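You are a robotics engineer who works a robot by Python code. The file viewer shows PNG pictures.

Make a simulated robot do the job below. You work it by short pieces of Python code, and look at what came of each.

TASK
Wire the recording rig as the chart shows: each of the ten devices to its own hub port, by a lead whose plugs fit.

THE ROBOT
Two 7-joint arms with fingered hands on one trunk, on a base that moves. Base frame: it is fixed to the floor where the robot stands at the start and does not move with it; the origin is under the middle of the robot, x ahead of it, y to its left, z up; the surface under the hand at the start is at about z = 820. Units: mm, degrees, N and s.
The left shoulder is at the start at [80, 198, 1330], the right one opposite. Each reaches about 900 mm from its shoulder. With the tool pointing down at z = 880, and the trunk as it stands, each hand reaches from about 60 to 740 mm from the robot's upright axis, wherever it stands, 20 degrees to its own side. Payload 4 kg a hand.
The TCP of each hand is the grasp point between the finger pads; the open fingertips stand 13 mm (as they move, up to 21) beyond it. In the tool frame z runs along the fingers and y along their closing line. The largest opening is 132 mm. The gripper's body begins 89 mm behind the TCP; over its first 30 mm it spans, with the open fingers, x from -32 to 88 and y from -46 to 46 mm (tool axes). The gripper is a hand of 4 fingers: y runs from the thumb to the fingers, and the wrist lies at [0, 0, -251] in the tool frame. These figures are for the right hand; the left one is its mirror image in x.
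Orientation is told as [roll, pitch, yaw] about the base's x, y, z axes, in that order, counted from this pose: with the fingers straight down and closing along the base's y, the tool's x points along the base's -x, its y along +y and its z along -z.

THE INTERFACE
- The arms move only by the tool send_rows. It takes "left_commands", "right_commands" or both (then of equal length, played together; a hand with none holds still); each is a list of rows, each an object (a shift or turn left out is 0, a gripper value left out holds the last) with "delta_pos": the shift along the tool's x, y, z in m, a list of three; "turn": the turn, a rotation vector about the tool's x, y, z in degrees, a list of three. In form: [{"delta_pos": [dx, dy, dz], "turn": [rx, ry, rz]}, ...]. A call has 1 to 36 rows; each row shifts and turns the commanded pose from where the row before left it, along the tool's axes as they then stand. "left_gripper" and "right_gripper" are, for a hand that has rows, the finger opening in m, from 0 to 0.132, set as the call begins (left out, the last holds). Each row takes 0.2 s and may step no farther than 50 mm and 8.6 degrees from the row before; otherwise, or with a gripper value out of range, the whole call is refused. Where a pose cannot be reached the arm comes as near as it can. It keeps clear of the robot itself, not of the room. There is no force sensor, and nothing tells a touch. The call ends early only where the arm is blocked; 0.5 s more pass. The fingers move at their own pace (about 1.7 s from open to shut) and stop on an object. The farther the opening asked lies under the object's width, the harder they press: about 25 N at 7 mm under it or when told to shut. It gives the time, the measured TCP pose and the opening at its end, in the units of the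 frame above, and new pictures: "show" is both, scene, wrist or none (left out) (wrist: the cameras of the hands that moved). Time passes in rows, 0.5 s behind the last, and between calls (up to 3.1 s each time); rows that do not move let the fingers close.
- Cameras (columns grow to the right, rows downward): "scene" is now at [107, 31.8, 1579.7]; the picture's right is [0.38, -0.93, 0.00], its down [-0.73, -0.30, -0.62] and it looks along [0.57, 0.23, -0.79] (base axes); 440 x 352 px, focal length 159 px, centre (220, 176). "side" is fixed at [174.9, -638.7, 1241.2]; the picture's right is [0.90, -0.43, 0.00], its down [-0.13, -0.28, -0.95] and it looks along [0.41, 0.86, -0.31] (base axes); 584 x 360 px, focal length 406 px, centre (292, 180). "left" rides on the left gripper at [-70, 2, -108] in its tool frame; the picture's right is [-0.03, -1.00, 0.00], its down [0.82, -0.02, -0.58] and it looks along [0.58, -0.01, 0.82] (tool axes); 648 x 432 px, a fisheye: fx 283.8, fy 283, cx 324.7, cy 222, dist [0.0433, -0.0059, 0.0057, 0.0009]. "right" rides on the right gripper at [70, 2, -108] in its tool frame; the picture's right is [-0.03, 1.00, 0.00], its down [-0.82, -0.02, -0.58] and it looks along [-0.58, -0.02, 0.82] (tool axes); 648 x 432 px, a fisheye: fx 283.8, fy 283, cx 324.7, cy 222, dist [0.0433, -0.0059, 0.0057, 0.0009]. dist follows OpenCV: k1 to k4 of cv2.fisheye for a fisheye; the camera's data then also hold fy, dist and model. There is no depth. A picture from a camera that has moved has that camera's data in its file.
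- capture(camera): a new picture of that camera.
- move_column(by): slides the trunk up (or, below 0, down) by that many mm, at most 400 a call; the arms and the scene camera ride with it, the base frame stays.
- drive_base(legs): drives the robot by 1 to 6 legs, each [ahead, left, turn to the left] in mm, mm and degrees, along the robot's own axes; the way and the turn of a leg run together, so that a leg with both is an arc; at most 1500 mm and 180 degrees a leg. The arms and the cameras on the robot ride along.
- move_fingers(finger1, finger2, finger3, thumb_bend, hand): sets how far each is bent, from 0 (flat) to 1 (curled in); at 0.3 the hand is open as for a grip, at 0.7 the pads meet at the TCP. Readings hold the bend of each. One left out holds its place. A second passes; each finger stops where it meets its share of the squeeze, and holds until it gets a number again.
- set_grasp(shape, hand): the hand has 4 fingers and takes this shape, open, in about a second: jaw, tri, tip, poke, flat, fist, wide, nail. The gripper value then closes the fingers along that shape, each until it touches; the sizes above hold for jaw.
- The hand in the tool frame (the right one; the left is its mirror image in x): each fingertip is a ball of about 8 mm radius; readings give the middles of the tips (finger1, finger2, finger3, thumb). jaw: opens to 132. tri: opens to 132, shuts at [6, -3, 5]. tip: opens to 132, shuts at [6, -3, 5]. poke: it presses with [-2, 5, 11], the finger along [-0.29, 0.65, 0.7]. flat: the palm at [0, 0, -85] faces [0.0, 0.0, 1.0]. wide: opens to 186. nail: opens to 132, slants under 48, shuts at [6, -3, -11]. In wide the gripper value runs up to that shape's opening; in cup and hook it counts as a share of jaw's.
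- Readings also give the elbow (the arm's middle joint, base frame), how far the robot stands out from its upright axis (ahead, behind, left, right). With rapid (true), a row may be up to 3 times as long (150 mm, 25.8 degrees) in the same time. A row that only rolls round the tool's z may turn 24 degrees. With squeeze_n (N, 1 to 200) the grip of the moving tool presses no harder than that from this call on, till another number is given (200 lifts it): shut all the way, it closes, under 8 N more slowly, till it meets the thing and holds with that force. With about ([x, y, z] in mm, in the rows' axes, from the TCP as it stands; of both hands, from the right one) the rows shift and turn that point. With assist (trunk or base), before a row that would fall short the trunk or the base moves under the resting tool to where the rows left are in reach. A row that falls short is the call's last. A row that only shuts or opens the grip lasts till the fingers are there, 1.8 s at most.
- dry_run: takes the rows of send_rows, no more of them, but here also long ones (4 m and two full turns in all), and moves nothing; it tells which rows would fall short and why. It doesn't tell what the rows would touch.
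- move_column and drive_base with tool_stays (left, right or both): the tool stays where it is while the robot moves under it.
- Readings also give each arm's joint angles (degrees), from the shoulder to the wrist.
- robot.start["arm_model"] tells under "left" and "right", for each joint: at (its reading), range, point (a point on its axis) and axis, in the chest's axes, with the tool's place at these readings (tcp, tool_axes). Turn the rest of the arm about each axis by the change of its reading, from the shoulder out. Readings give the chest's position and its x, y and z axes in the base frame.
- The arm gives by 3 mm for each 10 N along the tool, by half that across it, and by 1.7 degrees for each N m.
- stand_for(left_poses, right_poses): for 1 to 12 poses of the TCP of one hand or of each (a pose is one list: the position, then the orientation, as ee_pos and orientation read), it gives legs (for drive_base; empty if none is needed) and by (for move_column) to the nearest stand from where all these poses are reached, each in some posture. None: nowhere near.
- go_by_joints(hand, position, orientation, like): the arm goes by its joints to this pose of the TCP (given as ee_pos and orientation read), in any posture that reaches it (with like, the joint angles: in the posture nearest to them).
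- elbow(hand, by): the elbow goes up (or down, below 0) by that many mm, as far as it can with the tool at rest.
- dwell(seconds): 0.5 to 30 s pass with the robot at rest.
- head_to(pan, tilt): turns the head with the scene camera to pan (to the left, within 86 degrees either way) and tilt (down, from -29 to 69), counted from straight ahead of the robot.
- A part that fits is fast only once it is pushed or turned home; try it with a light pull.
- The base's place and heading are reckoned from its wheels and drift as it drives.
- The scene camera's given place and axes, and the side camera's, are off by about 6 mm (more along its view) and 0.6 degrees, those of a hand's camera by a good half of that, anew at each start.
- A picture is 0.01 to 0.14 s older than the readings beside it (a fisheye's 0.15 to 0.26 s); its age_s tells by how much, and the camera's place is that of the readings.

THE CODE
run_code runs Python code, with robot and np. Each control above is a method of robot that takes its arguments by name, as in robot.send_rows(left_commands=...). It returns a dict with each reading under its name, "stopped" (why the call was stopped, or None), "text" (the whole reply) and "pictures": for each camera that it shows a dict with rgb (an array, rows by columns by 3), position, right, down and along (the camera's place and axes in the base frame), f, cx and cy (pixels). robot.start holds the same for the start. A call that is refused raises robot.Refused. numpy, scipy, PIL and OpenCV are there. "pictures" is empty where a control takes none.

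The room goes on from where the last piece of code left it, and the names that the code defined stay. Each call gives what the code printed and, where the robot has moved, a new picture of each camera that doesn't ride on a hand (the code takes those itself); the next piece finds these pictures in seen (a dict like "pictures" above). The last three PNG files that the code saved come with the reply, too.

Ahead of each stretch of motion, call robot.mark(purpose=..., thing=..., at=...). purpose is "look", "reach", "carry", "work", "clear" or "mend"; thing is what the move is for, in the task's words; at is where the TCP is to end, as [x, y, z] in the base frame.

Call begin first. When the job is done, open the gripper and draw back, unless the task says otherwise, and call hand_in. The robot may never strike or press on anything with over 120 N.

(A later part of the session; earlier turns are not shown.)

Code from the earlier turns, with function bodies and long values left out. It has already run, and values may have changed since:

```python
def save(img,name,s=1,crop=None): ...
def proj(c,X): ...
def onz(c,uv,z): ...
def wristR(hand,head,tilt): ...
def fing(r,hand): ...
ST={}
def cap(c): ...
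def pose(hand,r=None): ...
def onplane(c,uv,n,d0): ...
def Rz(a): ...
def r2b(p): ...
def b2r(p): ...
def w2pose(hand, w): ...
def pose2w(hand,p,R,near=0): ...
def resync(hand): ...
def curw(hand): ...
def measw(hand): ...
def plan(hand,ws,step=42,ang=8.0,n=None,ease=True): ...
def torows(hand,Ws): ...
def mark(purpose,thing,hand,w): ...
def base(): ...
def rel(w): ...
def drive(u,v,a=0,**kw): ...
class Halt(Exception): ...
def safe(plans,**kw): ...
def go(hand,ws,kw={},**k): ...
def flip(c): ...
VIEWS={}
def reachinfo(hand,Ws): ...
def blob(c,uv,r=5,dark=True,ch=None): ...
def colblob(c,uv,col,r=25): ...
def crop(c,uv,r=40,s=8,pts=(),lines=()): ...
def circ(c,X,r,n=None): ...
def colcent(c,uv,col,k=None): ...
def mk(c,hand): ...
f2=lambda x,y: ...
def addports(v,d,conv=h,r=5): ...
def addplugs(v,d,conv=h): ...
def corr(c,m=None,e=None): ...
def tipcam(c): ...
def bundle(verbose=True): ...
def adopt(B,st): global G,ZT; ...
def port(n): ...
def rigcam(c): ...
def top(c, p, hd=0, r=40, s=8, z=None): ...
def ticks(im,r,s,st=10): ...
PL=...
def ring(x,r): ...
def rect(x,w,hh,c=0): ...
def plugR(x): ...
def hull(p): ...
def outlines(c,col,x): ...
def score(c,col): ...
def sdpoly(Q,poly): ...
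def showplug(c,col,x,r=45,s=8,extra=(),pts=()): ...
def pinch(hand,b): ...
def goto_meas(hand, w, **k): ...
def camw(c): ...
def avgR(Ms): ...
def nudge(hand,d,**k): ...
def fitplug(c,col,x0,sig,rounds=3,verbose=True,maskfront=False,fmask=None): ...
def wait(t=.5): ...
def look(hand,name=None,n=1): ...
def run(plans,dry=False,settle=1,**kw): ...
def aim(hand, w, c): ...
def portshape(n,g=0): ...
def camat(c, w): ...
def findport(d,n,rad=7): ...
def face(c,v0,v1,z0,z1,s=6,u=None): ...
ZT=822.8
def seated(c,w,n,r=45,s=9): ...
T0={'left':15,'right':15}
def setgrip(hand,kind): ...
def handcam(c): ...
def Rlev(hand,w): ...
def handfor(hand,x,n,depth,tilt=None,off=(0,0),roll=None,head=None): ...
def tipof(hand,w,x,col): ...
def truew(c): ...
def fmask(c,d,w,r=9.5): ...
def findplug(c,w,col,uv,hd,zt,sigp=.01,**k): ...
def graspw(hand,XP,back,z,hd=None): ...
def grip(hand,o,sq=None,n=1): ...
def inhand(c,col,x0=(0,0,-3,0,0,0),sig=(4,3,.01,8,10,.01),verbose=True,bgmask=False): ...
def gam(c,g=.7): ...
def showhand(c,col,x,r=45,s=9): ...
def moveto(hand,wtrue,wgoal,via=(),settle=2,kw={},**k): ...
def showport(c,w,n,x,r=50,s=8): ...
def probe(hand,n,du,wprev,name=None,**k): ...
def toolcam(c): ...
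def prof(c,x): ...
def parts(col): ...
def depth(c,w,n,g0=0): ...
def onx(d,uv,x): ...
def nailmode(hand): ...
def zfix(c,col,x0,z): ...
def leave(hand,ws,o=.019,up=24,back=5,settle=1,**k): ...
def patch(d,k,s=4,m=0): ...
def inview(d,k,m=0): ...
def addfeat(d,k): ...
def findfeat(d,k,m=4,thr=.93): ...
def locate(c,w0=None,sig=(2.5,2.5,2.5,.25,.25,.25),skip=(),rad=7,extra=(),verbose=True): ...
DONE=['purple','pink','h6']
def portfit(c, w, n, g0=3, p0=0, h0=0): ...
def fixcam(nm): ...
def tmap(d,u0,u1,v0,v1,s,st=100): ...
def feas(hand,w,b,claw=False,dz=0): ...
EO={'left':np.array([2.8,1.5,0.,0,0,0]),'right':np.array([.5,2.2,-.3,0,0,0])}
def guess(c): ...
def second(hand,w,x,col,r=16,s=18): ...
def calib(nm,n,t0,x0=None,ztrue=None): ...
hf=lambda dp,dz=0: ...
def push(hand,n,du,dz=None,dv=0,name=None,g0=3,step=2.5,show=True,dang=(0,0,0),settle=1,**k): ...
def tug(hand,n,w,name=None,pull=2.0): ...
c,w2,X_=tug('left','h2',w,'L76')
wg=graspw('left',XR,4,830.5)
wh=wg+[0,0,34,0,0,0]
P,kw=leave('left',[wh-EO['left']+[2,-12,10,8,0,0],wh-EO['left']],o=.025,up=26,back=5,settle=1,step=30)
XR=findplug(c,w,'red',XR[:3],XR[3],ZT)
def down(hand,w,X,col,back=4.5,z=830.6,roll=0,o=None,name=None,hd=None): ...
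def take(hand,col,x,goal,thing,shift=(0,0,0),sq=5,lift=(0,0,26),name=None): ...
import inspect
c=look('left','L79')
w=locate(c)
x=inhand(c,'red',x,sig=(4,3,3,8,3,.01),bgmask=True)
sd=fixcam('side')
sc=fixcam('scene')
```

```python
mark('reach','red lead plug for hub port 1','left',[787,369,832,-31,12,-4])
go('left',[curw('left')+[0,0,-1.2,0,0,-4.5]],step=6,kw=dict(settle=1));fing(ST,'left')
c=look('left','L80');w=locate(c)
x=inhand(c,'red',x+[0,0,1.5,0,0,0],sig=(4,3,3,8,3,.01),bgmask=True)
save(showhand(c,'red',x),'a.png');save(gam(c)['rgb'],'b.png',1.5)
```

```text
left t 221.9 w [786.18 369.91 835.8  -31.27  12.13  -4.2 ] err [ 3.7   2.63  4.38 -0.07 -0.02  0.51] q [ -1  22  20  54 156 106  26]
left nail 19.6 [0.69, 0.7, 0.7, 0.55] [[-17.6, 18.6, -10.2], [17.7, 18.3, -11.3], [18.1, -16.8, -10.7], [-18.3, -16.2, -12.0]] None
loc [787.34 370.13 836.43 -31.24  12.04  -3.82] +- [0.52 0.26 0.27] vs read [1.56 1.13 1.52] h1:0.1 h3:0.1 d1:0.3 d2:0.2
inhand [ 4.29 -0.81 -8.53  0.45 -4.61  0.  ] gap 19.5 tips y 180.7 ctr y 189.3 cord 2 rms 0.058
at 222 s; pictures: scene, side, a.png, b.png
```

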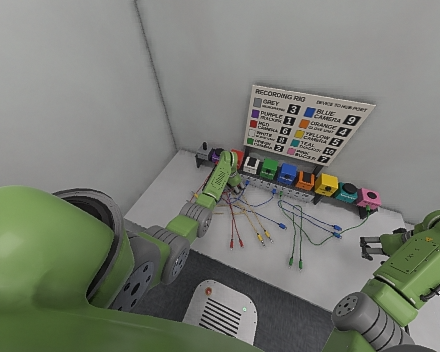

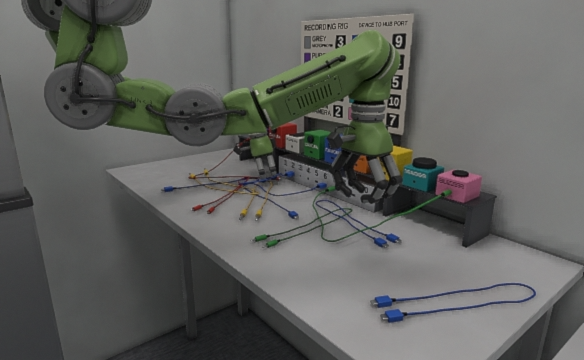

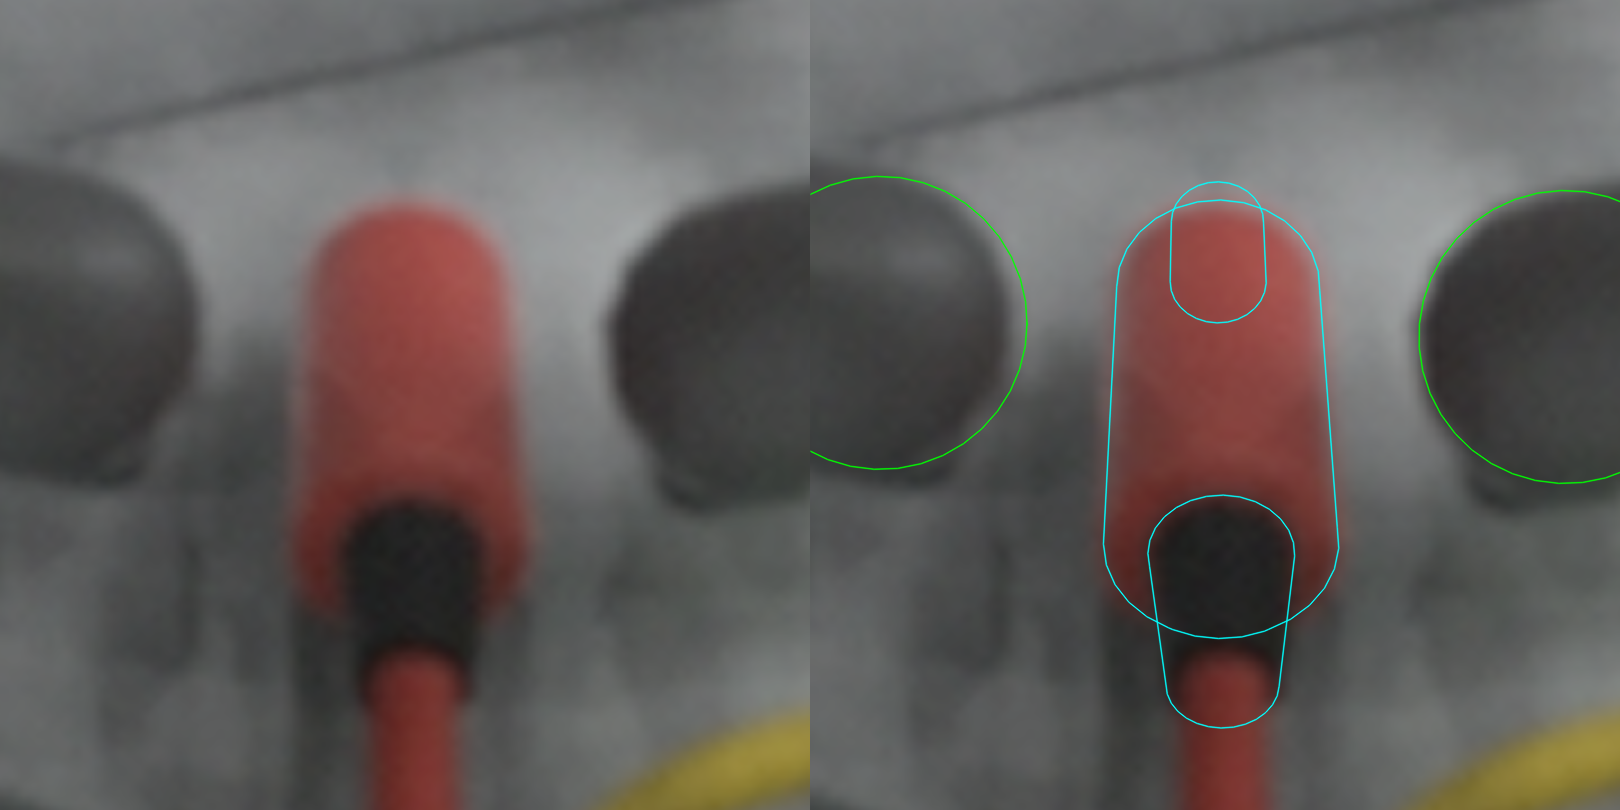

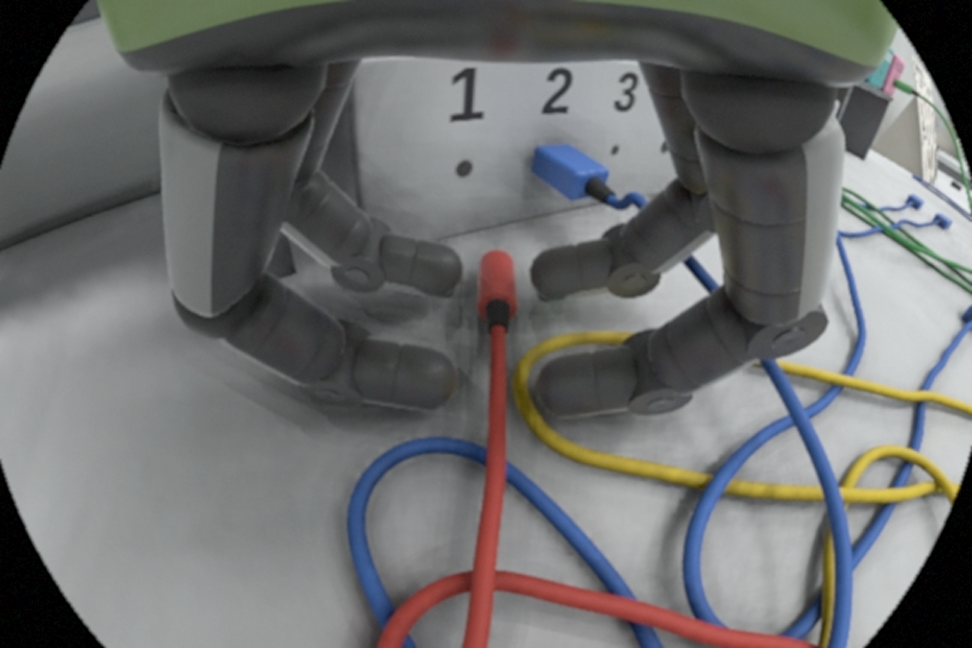

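```python
d=camat(c,w)
print(onz(d,[295/1.5,281/1.5],ZT),onz(d,[268/1.5,272/1.5],ZT),onz(d,[878/1.5,135/1.5],ZT))
print(ST['left_elbow'] if 'left_elbow' in ST else [k for k in ST if 'elbow' in k])
save(np.hstack([crop(gam(d),(70,40),50,8),crop(gam(d),(210,150),50,8)]),'a.png')
sd=fixcam('side')
ls=[(proj(sd,np.array([[uu,v_,914] for v_ in (-270,650)])),cl) for uu,cl in [(828.7,(0,255,0)),(812,(255,0,0))]]
save(np.hstack([crop(gam(sd),proj(sd,[820,-250,900])[0],40,10,[],ls),crop(gam(sd),proj(sd,[810,400,900])[0],40,10,[],ls)]),'b.png')
print(list(VIEWS)[-60:])
```

```text
[[826.92 425.29 822.8 ]] [[836.94 433.78 822.8 ]] [[ 939.88 -831.69  822.8 ]]
[315.0, 516.4, 1071.5]
['R19', 'R20', 'R21', 'R22', 'R23', 'R24', 'R25', 'R26', 'R27', 'R28', 'R29', 'R30', 'R31', 'R32', 'R33', 'R34', 'R35', 'R36', 'R37', 'R38', 'R39', 'R40', 'R41', 'R42', 'R43', 'R44', 'R45', 'R46', 'R47', 'R48', 'R49', 'R50', 'R51', 'R52', 'R53', 'L39', 'R54', 'L60', 'R60', 'L61', 'L62', 'L63', 'L64', 'L65', 'L66', 'L67', 'R61', 'L68', 'L69', 'L70', 'L71', 'L72', 'L73', 'L74', 'L75', 'L76', 'L77', 'L78', 'L79', 'L80']
at 222 s; pictures: a.png, b.png
```

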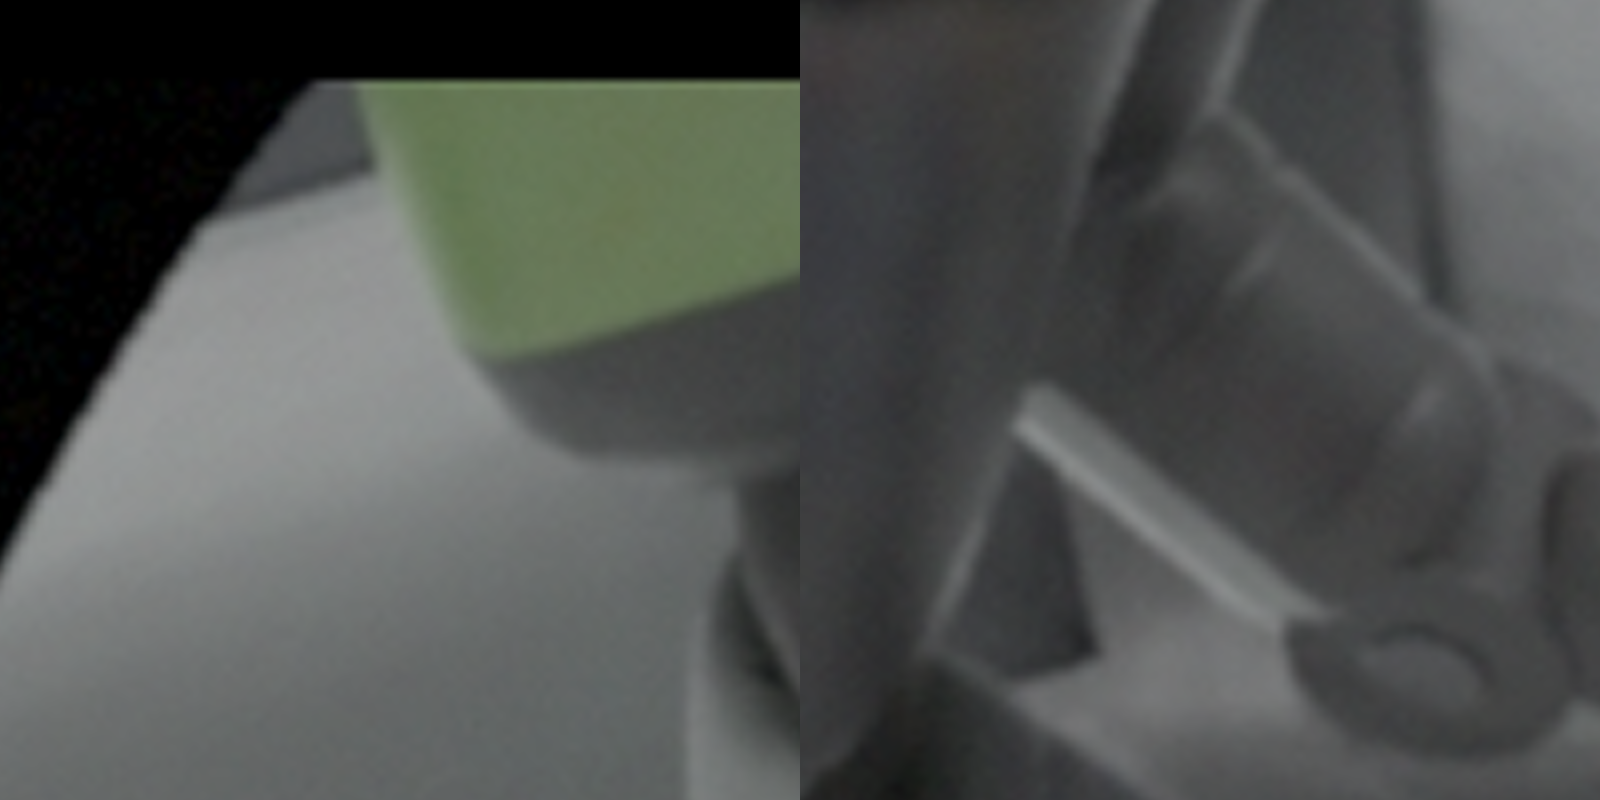

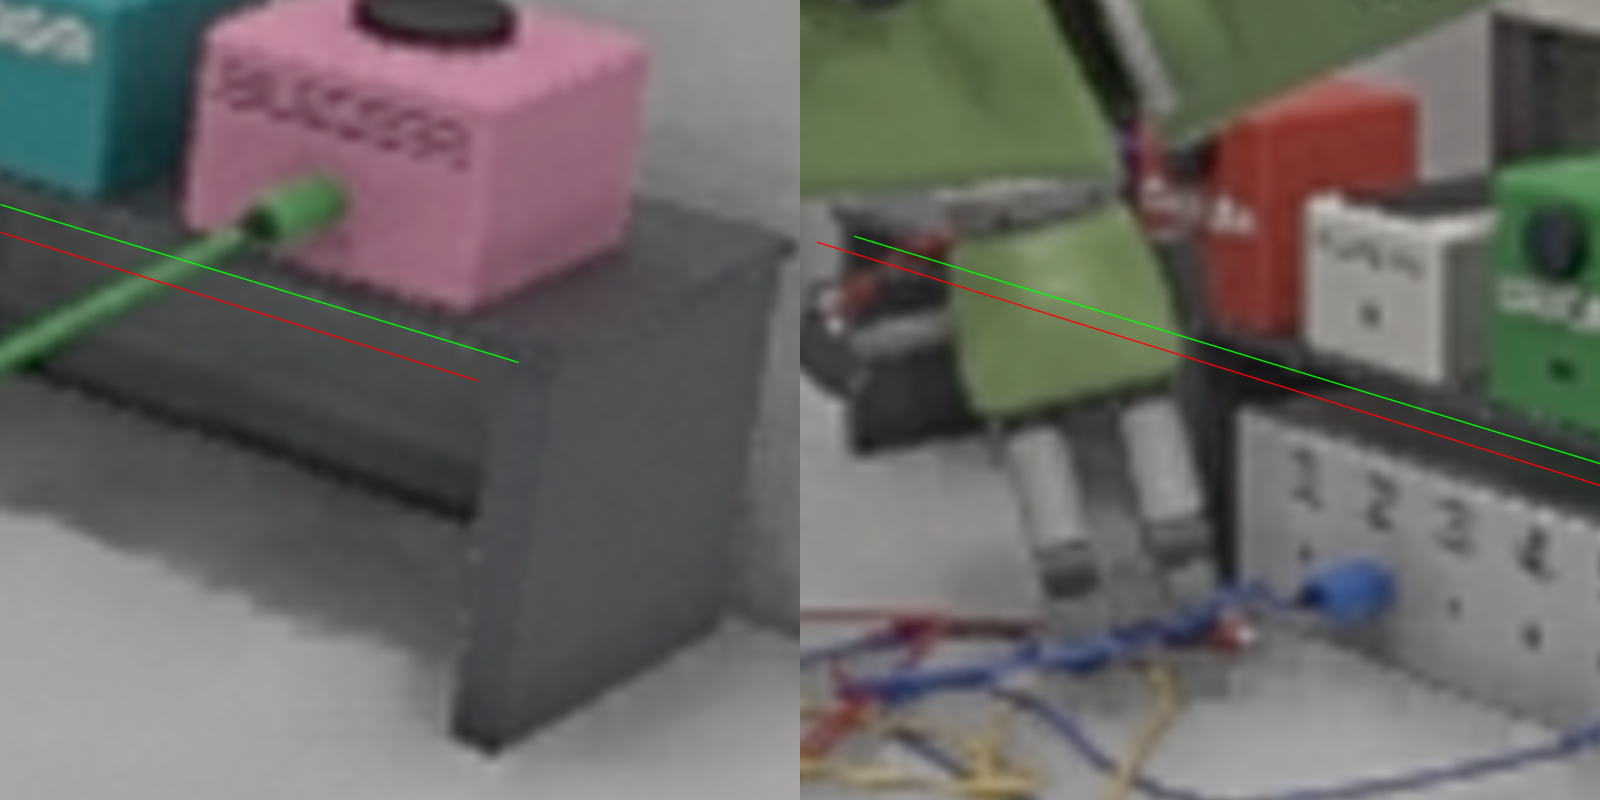

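```python
am=robot.start['arm_model']['left']
print([ (j['range']) for j in (am['joints'] if 'joints' in am else am)] if isinstance(am,dict) and 'joints' in am else am)
print(ST['text'])
print(reachinfo('left',[curw('left')]))
print(run({'left':np.array([curw('left')+[0,0,-3,0,0,0]])},dry=True))
```

```text
{'at': [48.54, -38.19, 91.75, 64.56, 105.86, 163.88, 147.28], 'range': [[-107.0, 107.0], [-66.0, 124.0], [-26.0, 95.0], [2.0, 147.0], [-164.0, 164.0], [-164.0, 164.0], [-172.0, 172.0]], 'point': [[76.5, 195.6, 100.6], [76.8, 195.7, 0.6], [8.4, 118.1, -131.7], [112.1, 235.5, -202.0], [180.4, 312.7, -187.5], [301.3, 449.7, -89.2], [301.6, 449.8, -159.2]], 'axis': [[-0.0024, -0.0014, 1.0], [0.7494, -0.6621, 0.0009], [0.7494, -0.6621, 0.0009], [0.7494, -0.6621, 0.0009], [-0.5828, -0.6603, -0.4737], [-0.7305, -0.4689, 0.4965], [-0.0039, -0.0019, 1.0]], 'slides': [False, False, False, False, False, False, False], 'tcp': [302.3, 450.2, -340.6], 'tool_axes': [[-1.0, 0.0001, -0.0039], [0.0001, 1.0, 0.0019], [0.0039, 0.0019, -1.0]]}
time: 221.9
left_ee_pos: [661.6, 549.4, 821.3]
left_orientation: [4.3, 12.1, 163.3]
left_grip_width: 19.6
left_shape: nail
left_bend: [0.69, 0.7, 0.7, 0.55]
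left_fingertips: [[-17.6, 18.6, -10.2], [17.7, 18.3, -11.3], [18.1, -16.8, -10.7], [-18.3, -16.2, -12.0]]
left_joint angles: [-1.2, 22.1, 19.9, 54.0, 156.2, 106.1, 26.5]
left_elbow: [315.0, 516.4, 1071.5]
right_ee_pos: [609.5, -47.2, 969.7]
right_orientation: [-0.1, 0.0, 13.5]
right_grip_width: 25.8
right_shape: nail
right_bend: [0.68, 0.67, 0.68, 0.52]
right_fingertips: [[18.4, 19.9, -10.7], [-18.2, 20.4, -10.7], [-18.3, -21.0, -11.3], [18.7, -21.7, -10.7]]
right_joint angles: [32.6, -17.0, 83.8, 46.4, 119.0, 149.0, -3.1]
right_elbow: [330.5, 49.3, 1133.2]
left joints allow a turn about the tool's z of: [200.0, -140.0]
trunk travel left (down, up): [-741.0, 99.0]
robot x, y, heading: [88.5, 256.5, 14.1]
stands out: [680.0, 275.0, 275.0, 493.0]
chest position: [91.6, 257.2, 1327.9]
chest axes: [[0.9697, 0.2442, -0.001], [-0.2442, 0.9697, 0.0006], [0.0011, -0.0003, 1.0]]
head pan, tilt: [22.0, 51.8]
[[574.97  -1.07]]
every row is in reach
at 222 s; pictures: scene, side
```

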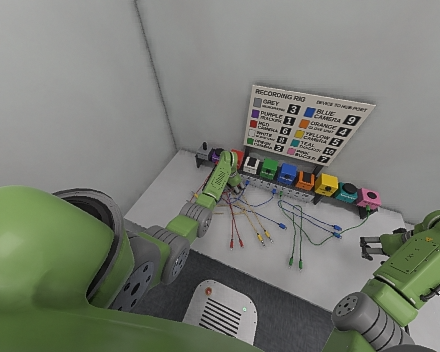

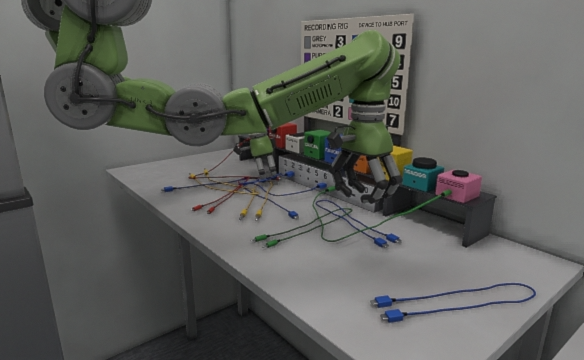

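```python
for h in ['left','right']: print(h,curw(h),measw(h)-curw(h))
for k in ['L66','L70','L73','L74','L75','L76','L77','L78','L79','L80']:
    v=VIEWS[k];print(k,camw(v),v.get('w'),[kk for kk in v if kk not in ('rgb','position','right','down','along','f','cx','cy','fy','dist','model')])
c2=look('right');save(gam(c2)['rgb'],'a.png',2)
```

```text
left [782.47 367.28 831.42 -31.2   12.15  -4.71] [ 3.7   2.63  4.38 -0.07 -0.02  0.51]
right [ 597.73 -190.2   981.33   -0.16    0.1    -0.1 ] [ 1.28 -0.31 -0.63  0.   -0.1  -0.  ]
L66 [793.15 321.22 855.89   0.32  12.36  -6.85] [794.18 324.5  857.92   0.04  12.44  -6.9 ] ['age_s', 'hand', 'tool', 'tips', 't', 'ob', 'w', 'x', 'gap', 'RF']
L70 [809.69 322.55 861.68   0.06   1.02  -0.37] [809.48 323.58 862.81  -0.13   1.01  -0.28] ['age_s', 'hand', 'tool', 'tips', 't', 'ob', 'w']
L73 [803.78 319.39 848.57   1.41   9.85  -0.31] [804.96 320.94 848.81   1.1    9.84  -0.47] ['age_s', 'hand', 'tool', 'tips', 't', 'ob', 'w']
L74 [806.1  319.22 850.09   0.39   9.36  -0.51] [807.52 320.99 850.05   0.13   9.38  -0.49] ['age_s', 'hand', 'tool', 'tips', 't', 'ob', 'w']
L75 [809.04 319.67 849.66   0.23   9.23  -0.4 ] [810.49 321.33 850.03   0.09   9.22  -0.44] ['age_s', 'hand', 'tool', 'tips', 't', 'ob', 'w']
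L76 [807.18 320.52 849.13   0.17   9.66  -0.31] [809.79 321.64 850.18   0.     9.65  -0.4 ] ['age_s', 'hand', 'tool', 'tips', 't', 'ob', 'w']
L77 [783.95 367.98 863.42 -29.53  11.79   0.03] [786.46 368.73 863.98 -29.54  11.85   0.21] ['age_s', 'hand', 'tool', 'tips', 't', 'ob', 'w']
L78 [786.48 368.7  833.93 -31.29  12.01  -0.27] [787.26 369.26 834.85 -31.32  11.98  -0.2 ] ['age_s', 'hand', 'tool', 'tips', 't', 'x', 'gap', 'RF', 'ob', 'w']
L79 [786.48 368.7  833.93 -31.29  12.01  -0.27] [787.28 369.25 834.84 -31.31  11.98  -0.21] ['age_s', 'hand', 'tool', 'tips', 't', 'ob', 'w', 'x', 'gap', 'RF']
L80 [785.77 369.01 834.92 -31.37  12.08  -4.2 ] [787.34 370.13 836.43 -31.24  12.04  -3.82] ['age_s', 'hand', 'tool', 'tips', 't', 'ob', 'w', 'x', 'gap', 'RF']
at 222 s; pictures: a.png
```

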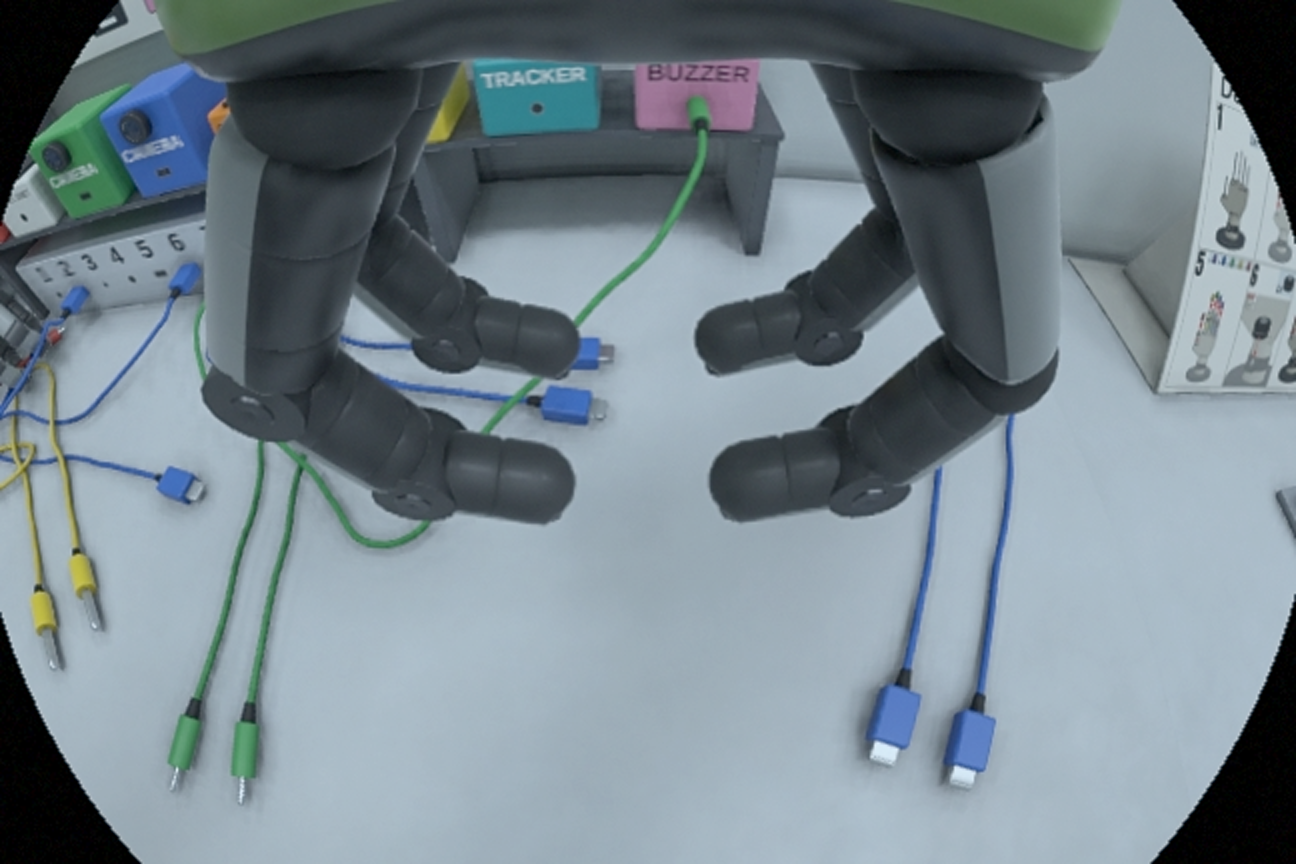

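```python
T0['left']=15
mark('mend','red lead plug for hub port 1','left',[786,370,831,-22,15,0])
wc=np.array([785.9-3.7,370-2.3,832.3,-22,15,0])
go('left',[[wc[0],wc[1],838,-28,13.5,-1],wc+[0,0,2,0,0,0],wc],step=8,ang=6,kw=dict(settle=1));fing(ST,'left')
c=look('left','L81');w=locate(c)
x=inhand(c,'red',[5.5,0,-4,-9,-4,0],sig=(4,3,3,8,3,.01),bgmask=True)
save(showhand(c,'red',x),'a.png');save(gam(c)['rgb'],'b.png',1.5)
```

```text
left t 223.4 w [784.97 369.84 835.03 -22.16  14.8    0.  ] err [ 2.77  2.14  2.73 -0.16 -0.2   0.  ] q [ -4  16  21  61 153 102  40]
left nail 18.8 [0.72, 0.72, 0.72, 0.54] [[-18.2, 14.3, -13.1], [17.6, 15.5, -12.0], [18.8, -14.9, -12.1], [-19.7, -16.3, -12.4]] None
loc [787.   370.78 835.77 -22.54  15.     0.15] +- [0.51 0.2  0.25] vs read [ 2.49 -0.21  1.48] h1:0.1 h3:0.3 h9:0.1 h10:0.1 d1:0.4 d2:0.2 d8:0.3
inhand [  2.7   -2.42  -5.93 -10.29  -4.36   0.  ] gap 13.3 tips y 177.7 ctr y 187.8 cord -63 rms 0.125
at 224 s; pictures: scene, side, a.png, b.png
```

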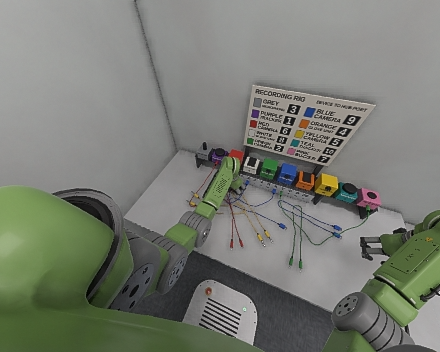

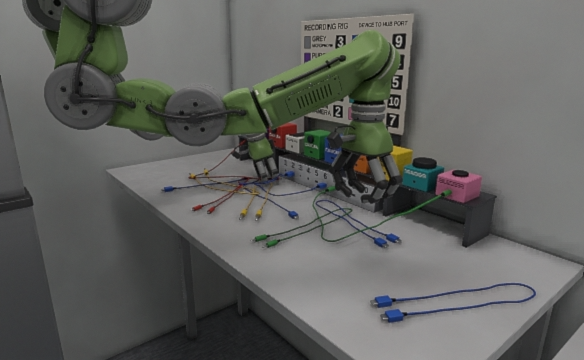

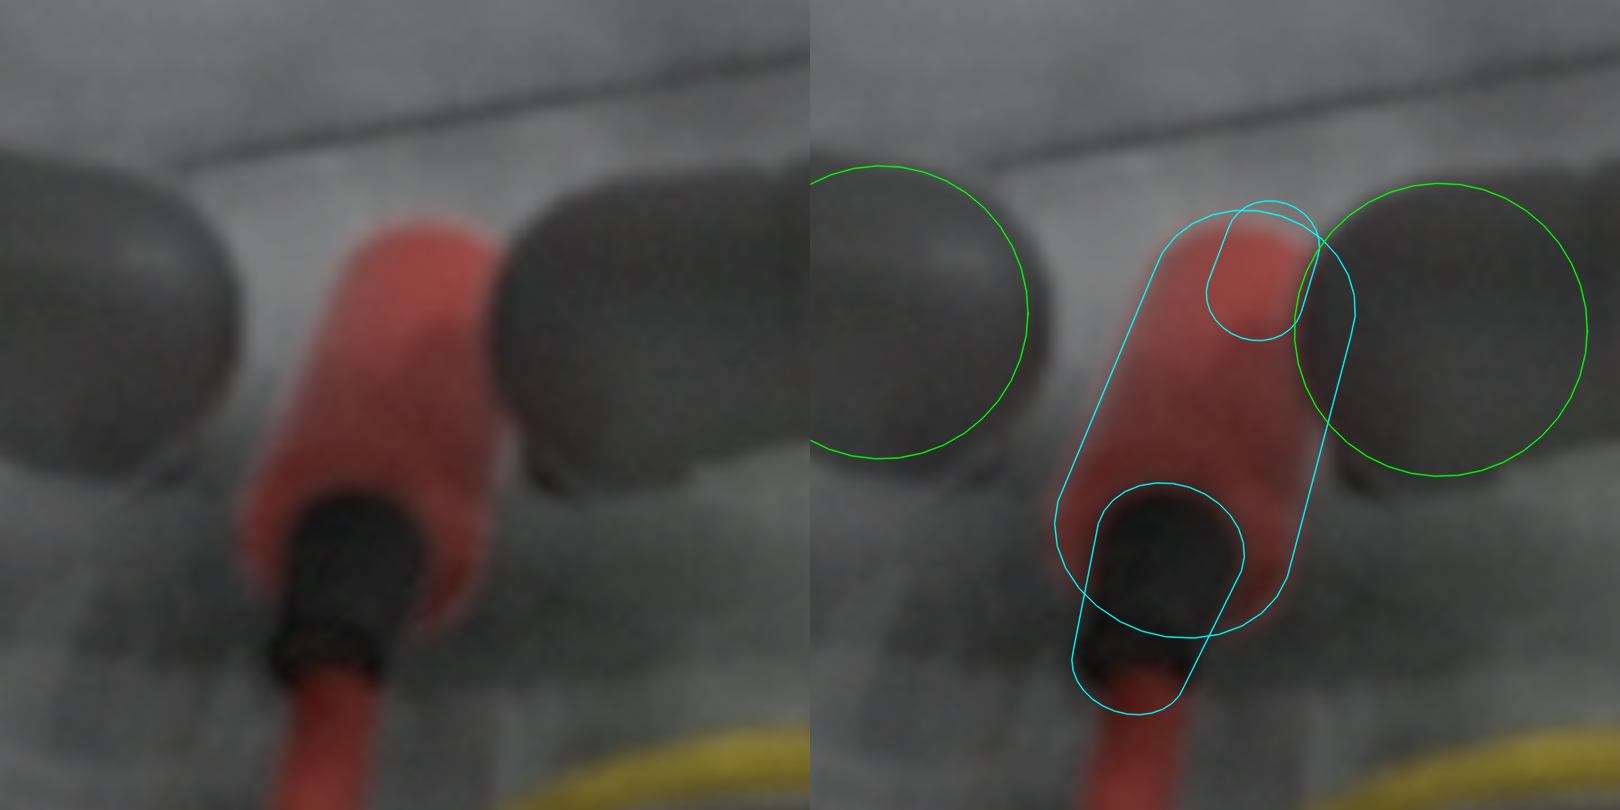

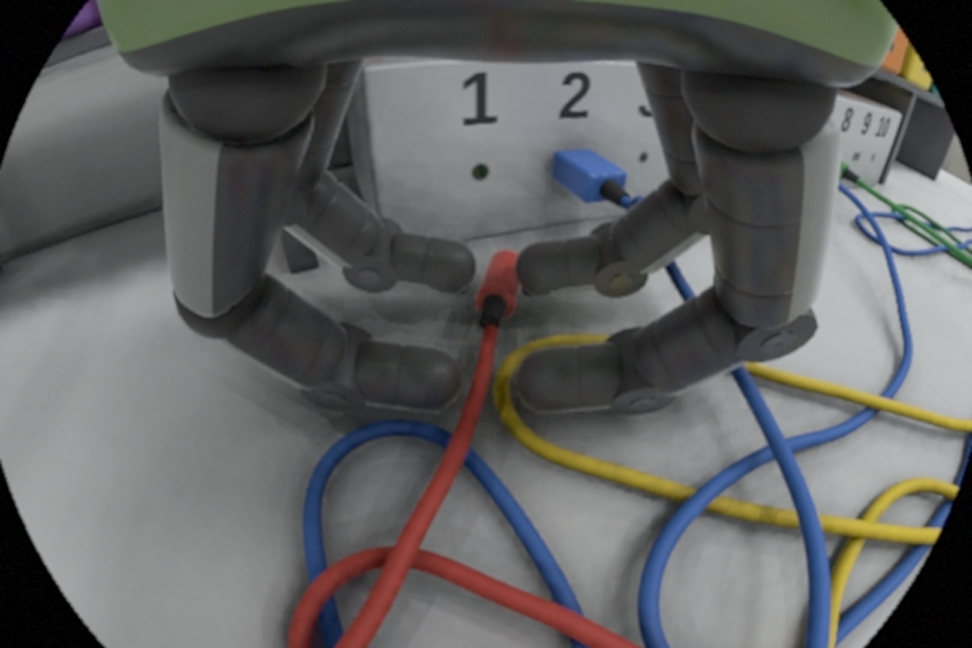

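```python
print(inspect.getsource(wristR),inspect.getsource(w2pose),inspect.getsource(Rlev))
p,R=pose('left')
for t_ in ST['left_fingertips']: print(t_,b2r(p+R@np.array(t_)))
for k,v in VIEWS.items():
    if 'tips' in v and 'tool' in v and 'hand' in v:
        try:
            ww=v.get('w');ww=camw(v) if ww is None else ww
            if ww[2]<837: print(k,np.round(ww,1),np.array(v['tips']).round(1).tolist())
        except Exception as e: print(k,e)
```

```text
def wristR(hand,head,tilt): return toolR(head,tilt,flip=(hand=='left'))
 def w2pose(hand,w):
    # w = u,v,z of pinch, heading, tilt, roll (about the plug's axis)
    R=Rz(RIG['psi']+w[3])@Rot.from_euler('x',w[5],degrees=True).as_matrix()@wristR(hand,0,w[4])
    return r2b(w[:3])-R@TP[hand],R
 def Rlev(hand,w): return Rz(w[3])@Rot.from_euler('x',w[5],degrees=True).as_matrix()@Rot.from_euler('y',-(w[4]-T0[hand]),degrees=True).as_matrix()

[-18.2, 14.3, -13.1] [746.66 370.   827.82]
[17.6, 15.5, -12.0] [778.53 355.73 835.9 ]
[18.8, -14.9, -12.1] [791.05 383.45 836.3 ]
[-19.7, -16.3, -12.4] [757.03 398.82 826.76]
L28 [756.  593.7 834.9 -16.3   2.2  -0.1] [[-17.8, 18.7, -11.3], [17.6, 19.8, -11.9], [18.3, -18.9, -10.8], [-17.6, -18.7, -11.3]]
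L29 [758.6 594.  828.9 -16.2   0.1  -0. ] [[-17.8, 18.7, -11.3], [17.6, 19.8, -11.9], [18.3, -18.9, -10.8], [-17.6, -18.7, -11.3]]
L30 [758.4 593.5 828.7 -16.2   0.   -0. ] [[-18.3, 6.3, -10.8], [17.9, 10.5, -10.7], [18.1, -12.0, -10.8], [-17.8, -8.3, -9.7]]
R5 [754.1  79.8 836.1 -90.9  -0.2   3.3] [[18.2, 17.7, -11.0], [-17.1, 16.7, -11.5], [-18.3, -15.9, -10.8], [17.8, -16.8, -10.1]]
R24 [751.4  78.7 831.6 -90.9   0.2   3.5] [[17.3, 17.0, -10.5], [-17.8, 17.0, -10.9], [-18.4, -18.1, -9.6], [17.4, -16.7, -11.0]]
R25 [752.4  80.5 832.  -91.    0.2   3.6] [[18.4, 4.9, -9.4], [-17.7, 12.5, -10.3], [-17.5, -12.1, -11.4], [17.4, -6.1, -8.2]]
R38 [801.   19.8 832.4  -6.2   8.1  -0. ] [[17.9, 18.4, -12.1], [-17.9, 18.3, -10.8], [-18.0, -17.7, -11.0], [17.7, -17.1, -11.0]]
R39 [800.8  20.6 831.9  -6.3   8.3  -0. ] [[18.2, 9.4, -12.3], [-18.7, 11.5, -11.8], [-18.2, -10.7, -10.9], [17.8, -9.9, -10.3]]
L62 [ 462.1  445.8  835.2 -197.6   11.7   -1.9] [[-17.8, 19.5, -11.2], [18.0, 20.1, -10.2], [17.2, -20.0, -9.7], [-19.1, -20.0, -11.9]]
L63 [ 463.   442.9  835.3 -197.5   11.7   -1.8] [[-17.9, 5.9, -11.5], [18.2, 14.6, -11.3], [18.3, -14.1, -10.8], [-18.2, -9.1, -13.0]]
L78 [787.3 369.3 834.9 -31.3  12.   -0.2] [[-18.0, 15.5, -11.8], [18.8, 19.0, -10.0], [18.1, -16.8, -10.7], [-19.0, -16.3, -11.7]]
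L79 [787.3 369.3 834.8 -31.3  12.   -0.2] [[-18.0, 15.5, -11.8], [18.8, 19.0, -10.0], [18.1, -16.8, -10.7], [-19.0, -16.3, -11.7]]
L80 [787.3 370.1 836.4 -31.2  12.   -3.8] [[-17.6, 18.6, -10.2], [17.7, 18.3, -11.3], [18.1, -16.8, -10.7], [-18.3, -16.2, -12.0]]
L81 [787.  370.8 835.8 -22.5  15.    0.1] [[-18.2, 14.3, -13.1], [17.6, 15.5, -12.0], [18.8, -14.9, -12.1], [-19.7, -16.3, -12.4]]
at 224 s; pictures: none, as the robot has not moved
```

```python
T0['left']=5
mark('reach','red lead plug for hub port 1','left',[786,370,831,-26,5,0])
wc=np.array([786.0-4.2,369.8-2.8,832.0,-26,5,0])
go('left',[[wc[0],wc[1],837.5,-24,9,0],wc+[0,0,3,0,0,0],wc],step=6,ang=5,kw=dict(settle=1));fing(ST,'left')
c=look('left','L82');w=locate(c)
x=inhand(c,'red',[5,0,-3,-5,-4,0],sig=(4,3,3,8,3,.01),bgmask=True)
save(showhand(c,'red',x),'a.png');save(gam(c)['rgb'],'b.png',1.5)
```

```text
left t 225.3 w [783.13 369.09 830.97 -25.96   4.8    0.  ] err [ 1.33  2.09 -1.03  0.04 -0.2   0.  ] q [ -5  25  19  50 146 110  33]
left nail 19.7 [0.7, 0.68, 0.7, 0.54] [[-17.9, 17.4, -11.4], [17.7, 20.3, -11.0], [18.0, -16.4, -10.6], [-18.6, -16.7, -11.4]] None
loc [785.4  370.38 830.77 -26.38   4.72  -0.1 ] +- [0.51 0.24 0.34] vs read [2.17 1.99 1.7 ] h1:0.1 h3:0.1 h9:0.1 h10:0.1
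inhand [ 5.6  -0.34 -0.82 -4.49 -5.3  -0.  ] gap 21.0 tips y 181.1 ctr y 173.3 cord -1 rms 0.058
at 225 s; pictures: scene, side, a.png, b.png
```

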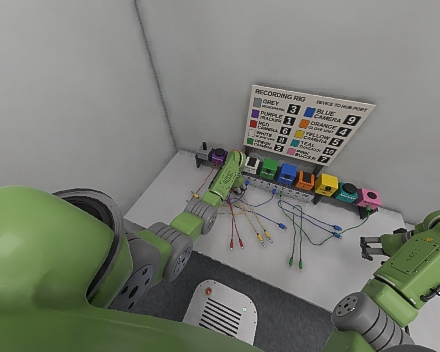

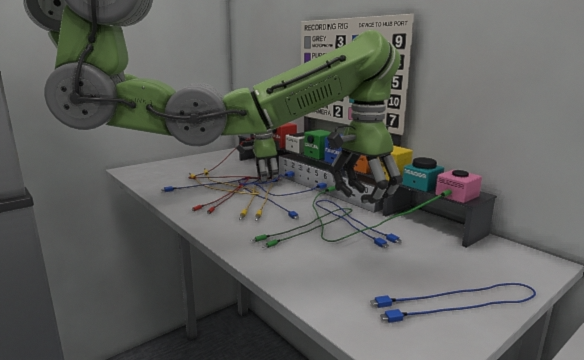

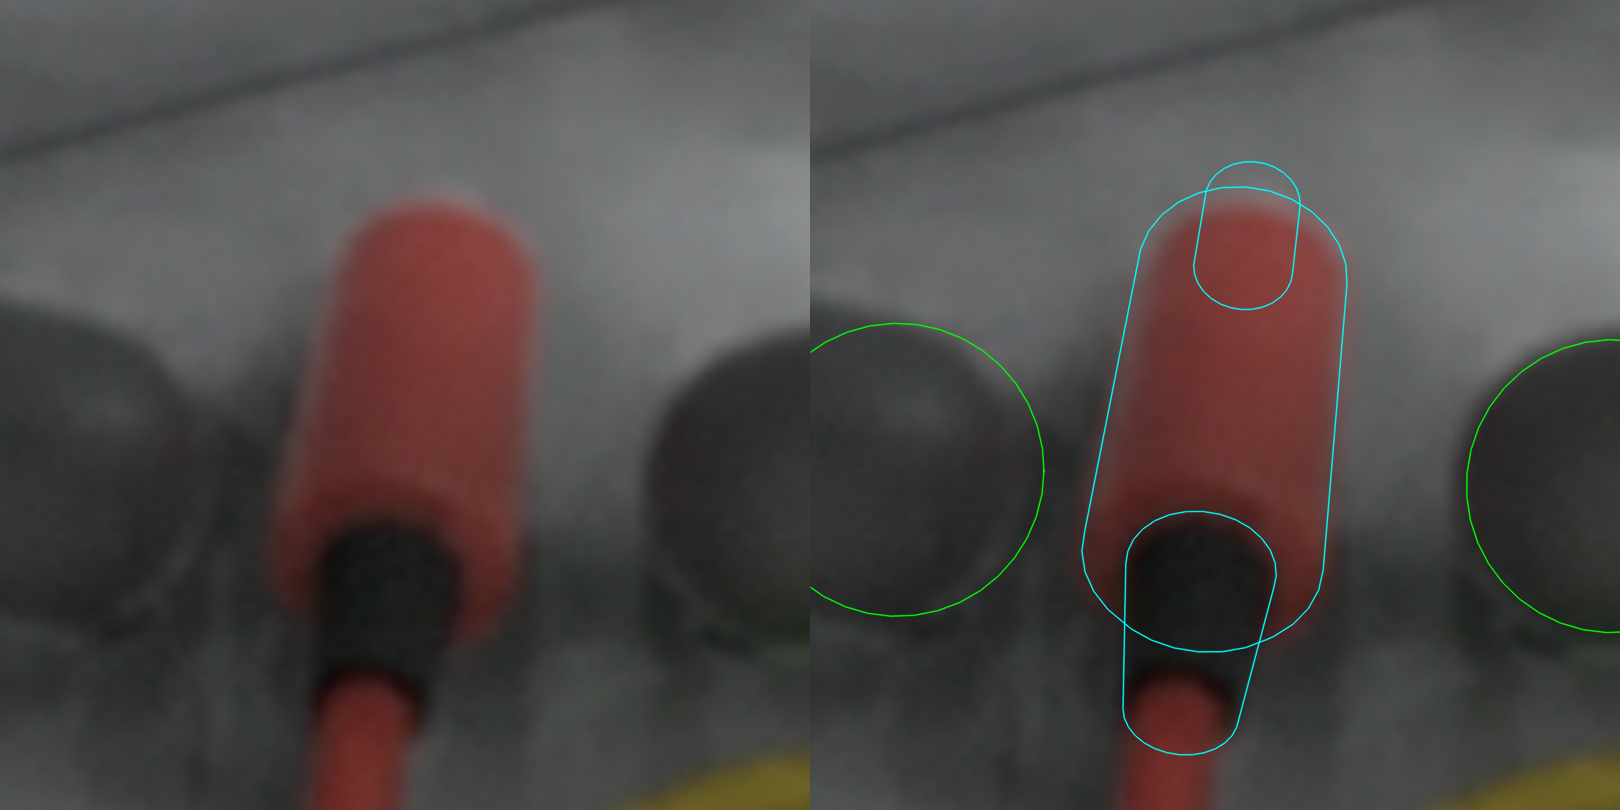

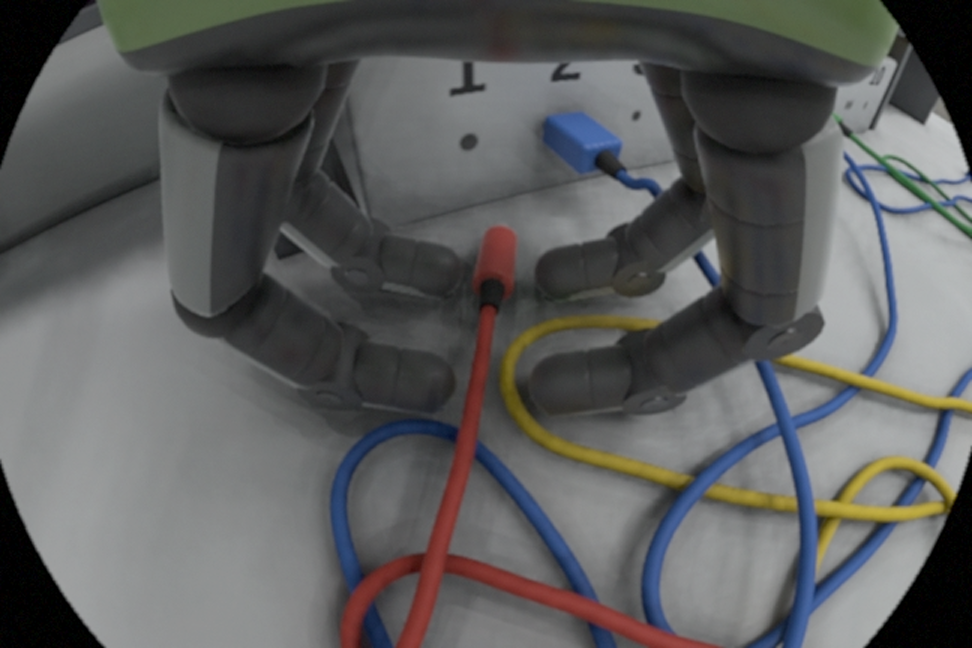

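```python
c,x=take('left','red',x,'h1','red lead plug to hub port 1',shift=(0,0,0),sq=5,lift=(0,0,22),name='L83')
w=locate(c);print(x)
```

```text
left t 226.1 w [782.82 368.7  831.17 -26.05   4.8    0.1 ] err [ 1.02  1.7  -0.83 -0.05 -0.2   0.1 ] q [ -5  25  20  50 146 110  33]
left nail 9.3 [0.73, 0.72, 0.73, 0.59] [[-18.1, 11.3, -11.1], [17.7, 13.4, -10.1], [18.2, -10.8, -10.1], [-19.5, -11.6, -11.2]] None
left t 227.8 w [782.39 367.56 852.03 -26.05   5.     0.2 ] err [ 0.59  0.56 -1.97 -0.05  0.    0.2 ] q [ -5  24  23  52 144 114  31]
left nail 4.2 [0.75, 0.73, 0.73, 0.6] [[-18.4, 7.1, -12.1], [17.8, 12.0, -10.8], [17.3, -11.1, -10.6], [-18.4, -9.2, -11.1]] None
inhand [ 7.7  -0.79 -3.45 -3.35 -5.11 -0.  ] gap 8.9 tips y 177.4 ctr y 174.5 cord 2 rms 0.058
loc [784.75 369.53 852.09 -26.36   4.96   0.1 ] +- [0.46 0.2  0.32] vs read [1.36 1.35 1.06] h1:0.1 h3:0.3 h9:0.1 h10:0.0 d1:0.4 d2:0.3
[ 7.7  -0.79 -3.45 -3.35 -5.11 -0.  ]
at 228 s; pictures: scene, side, a.png, b.png
```

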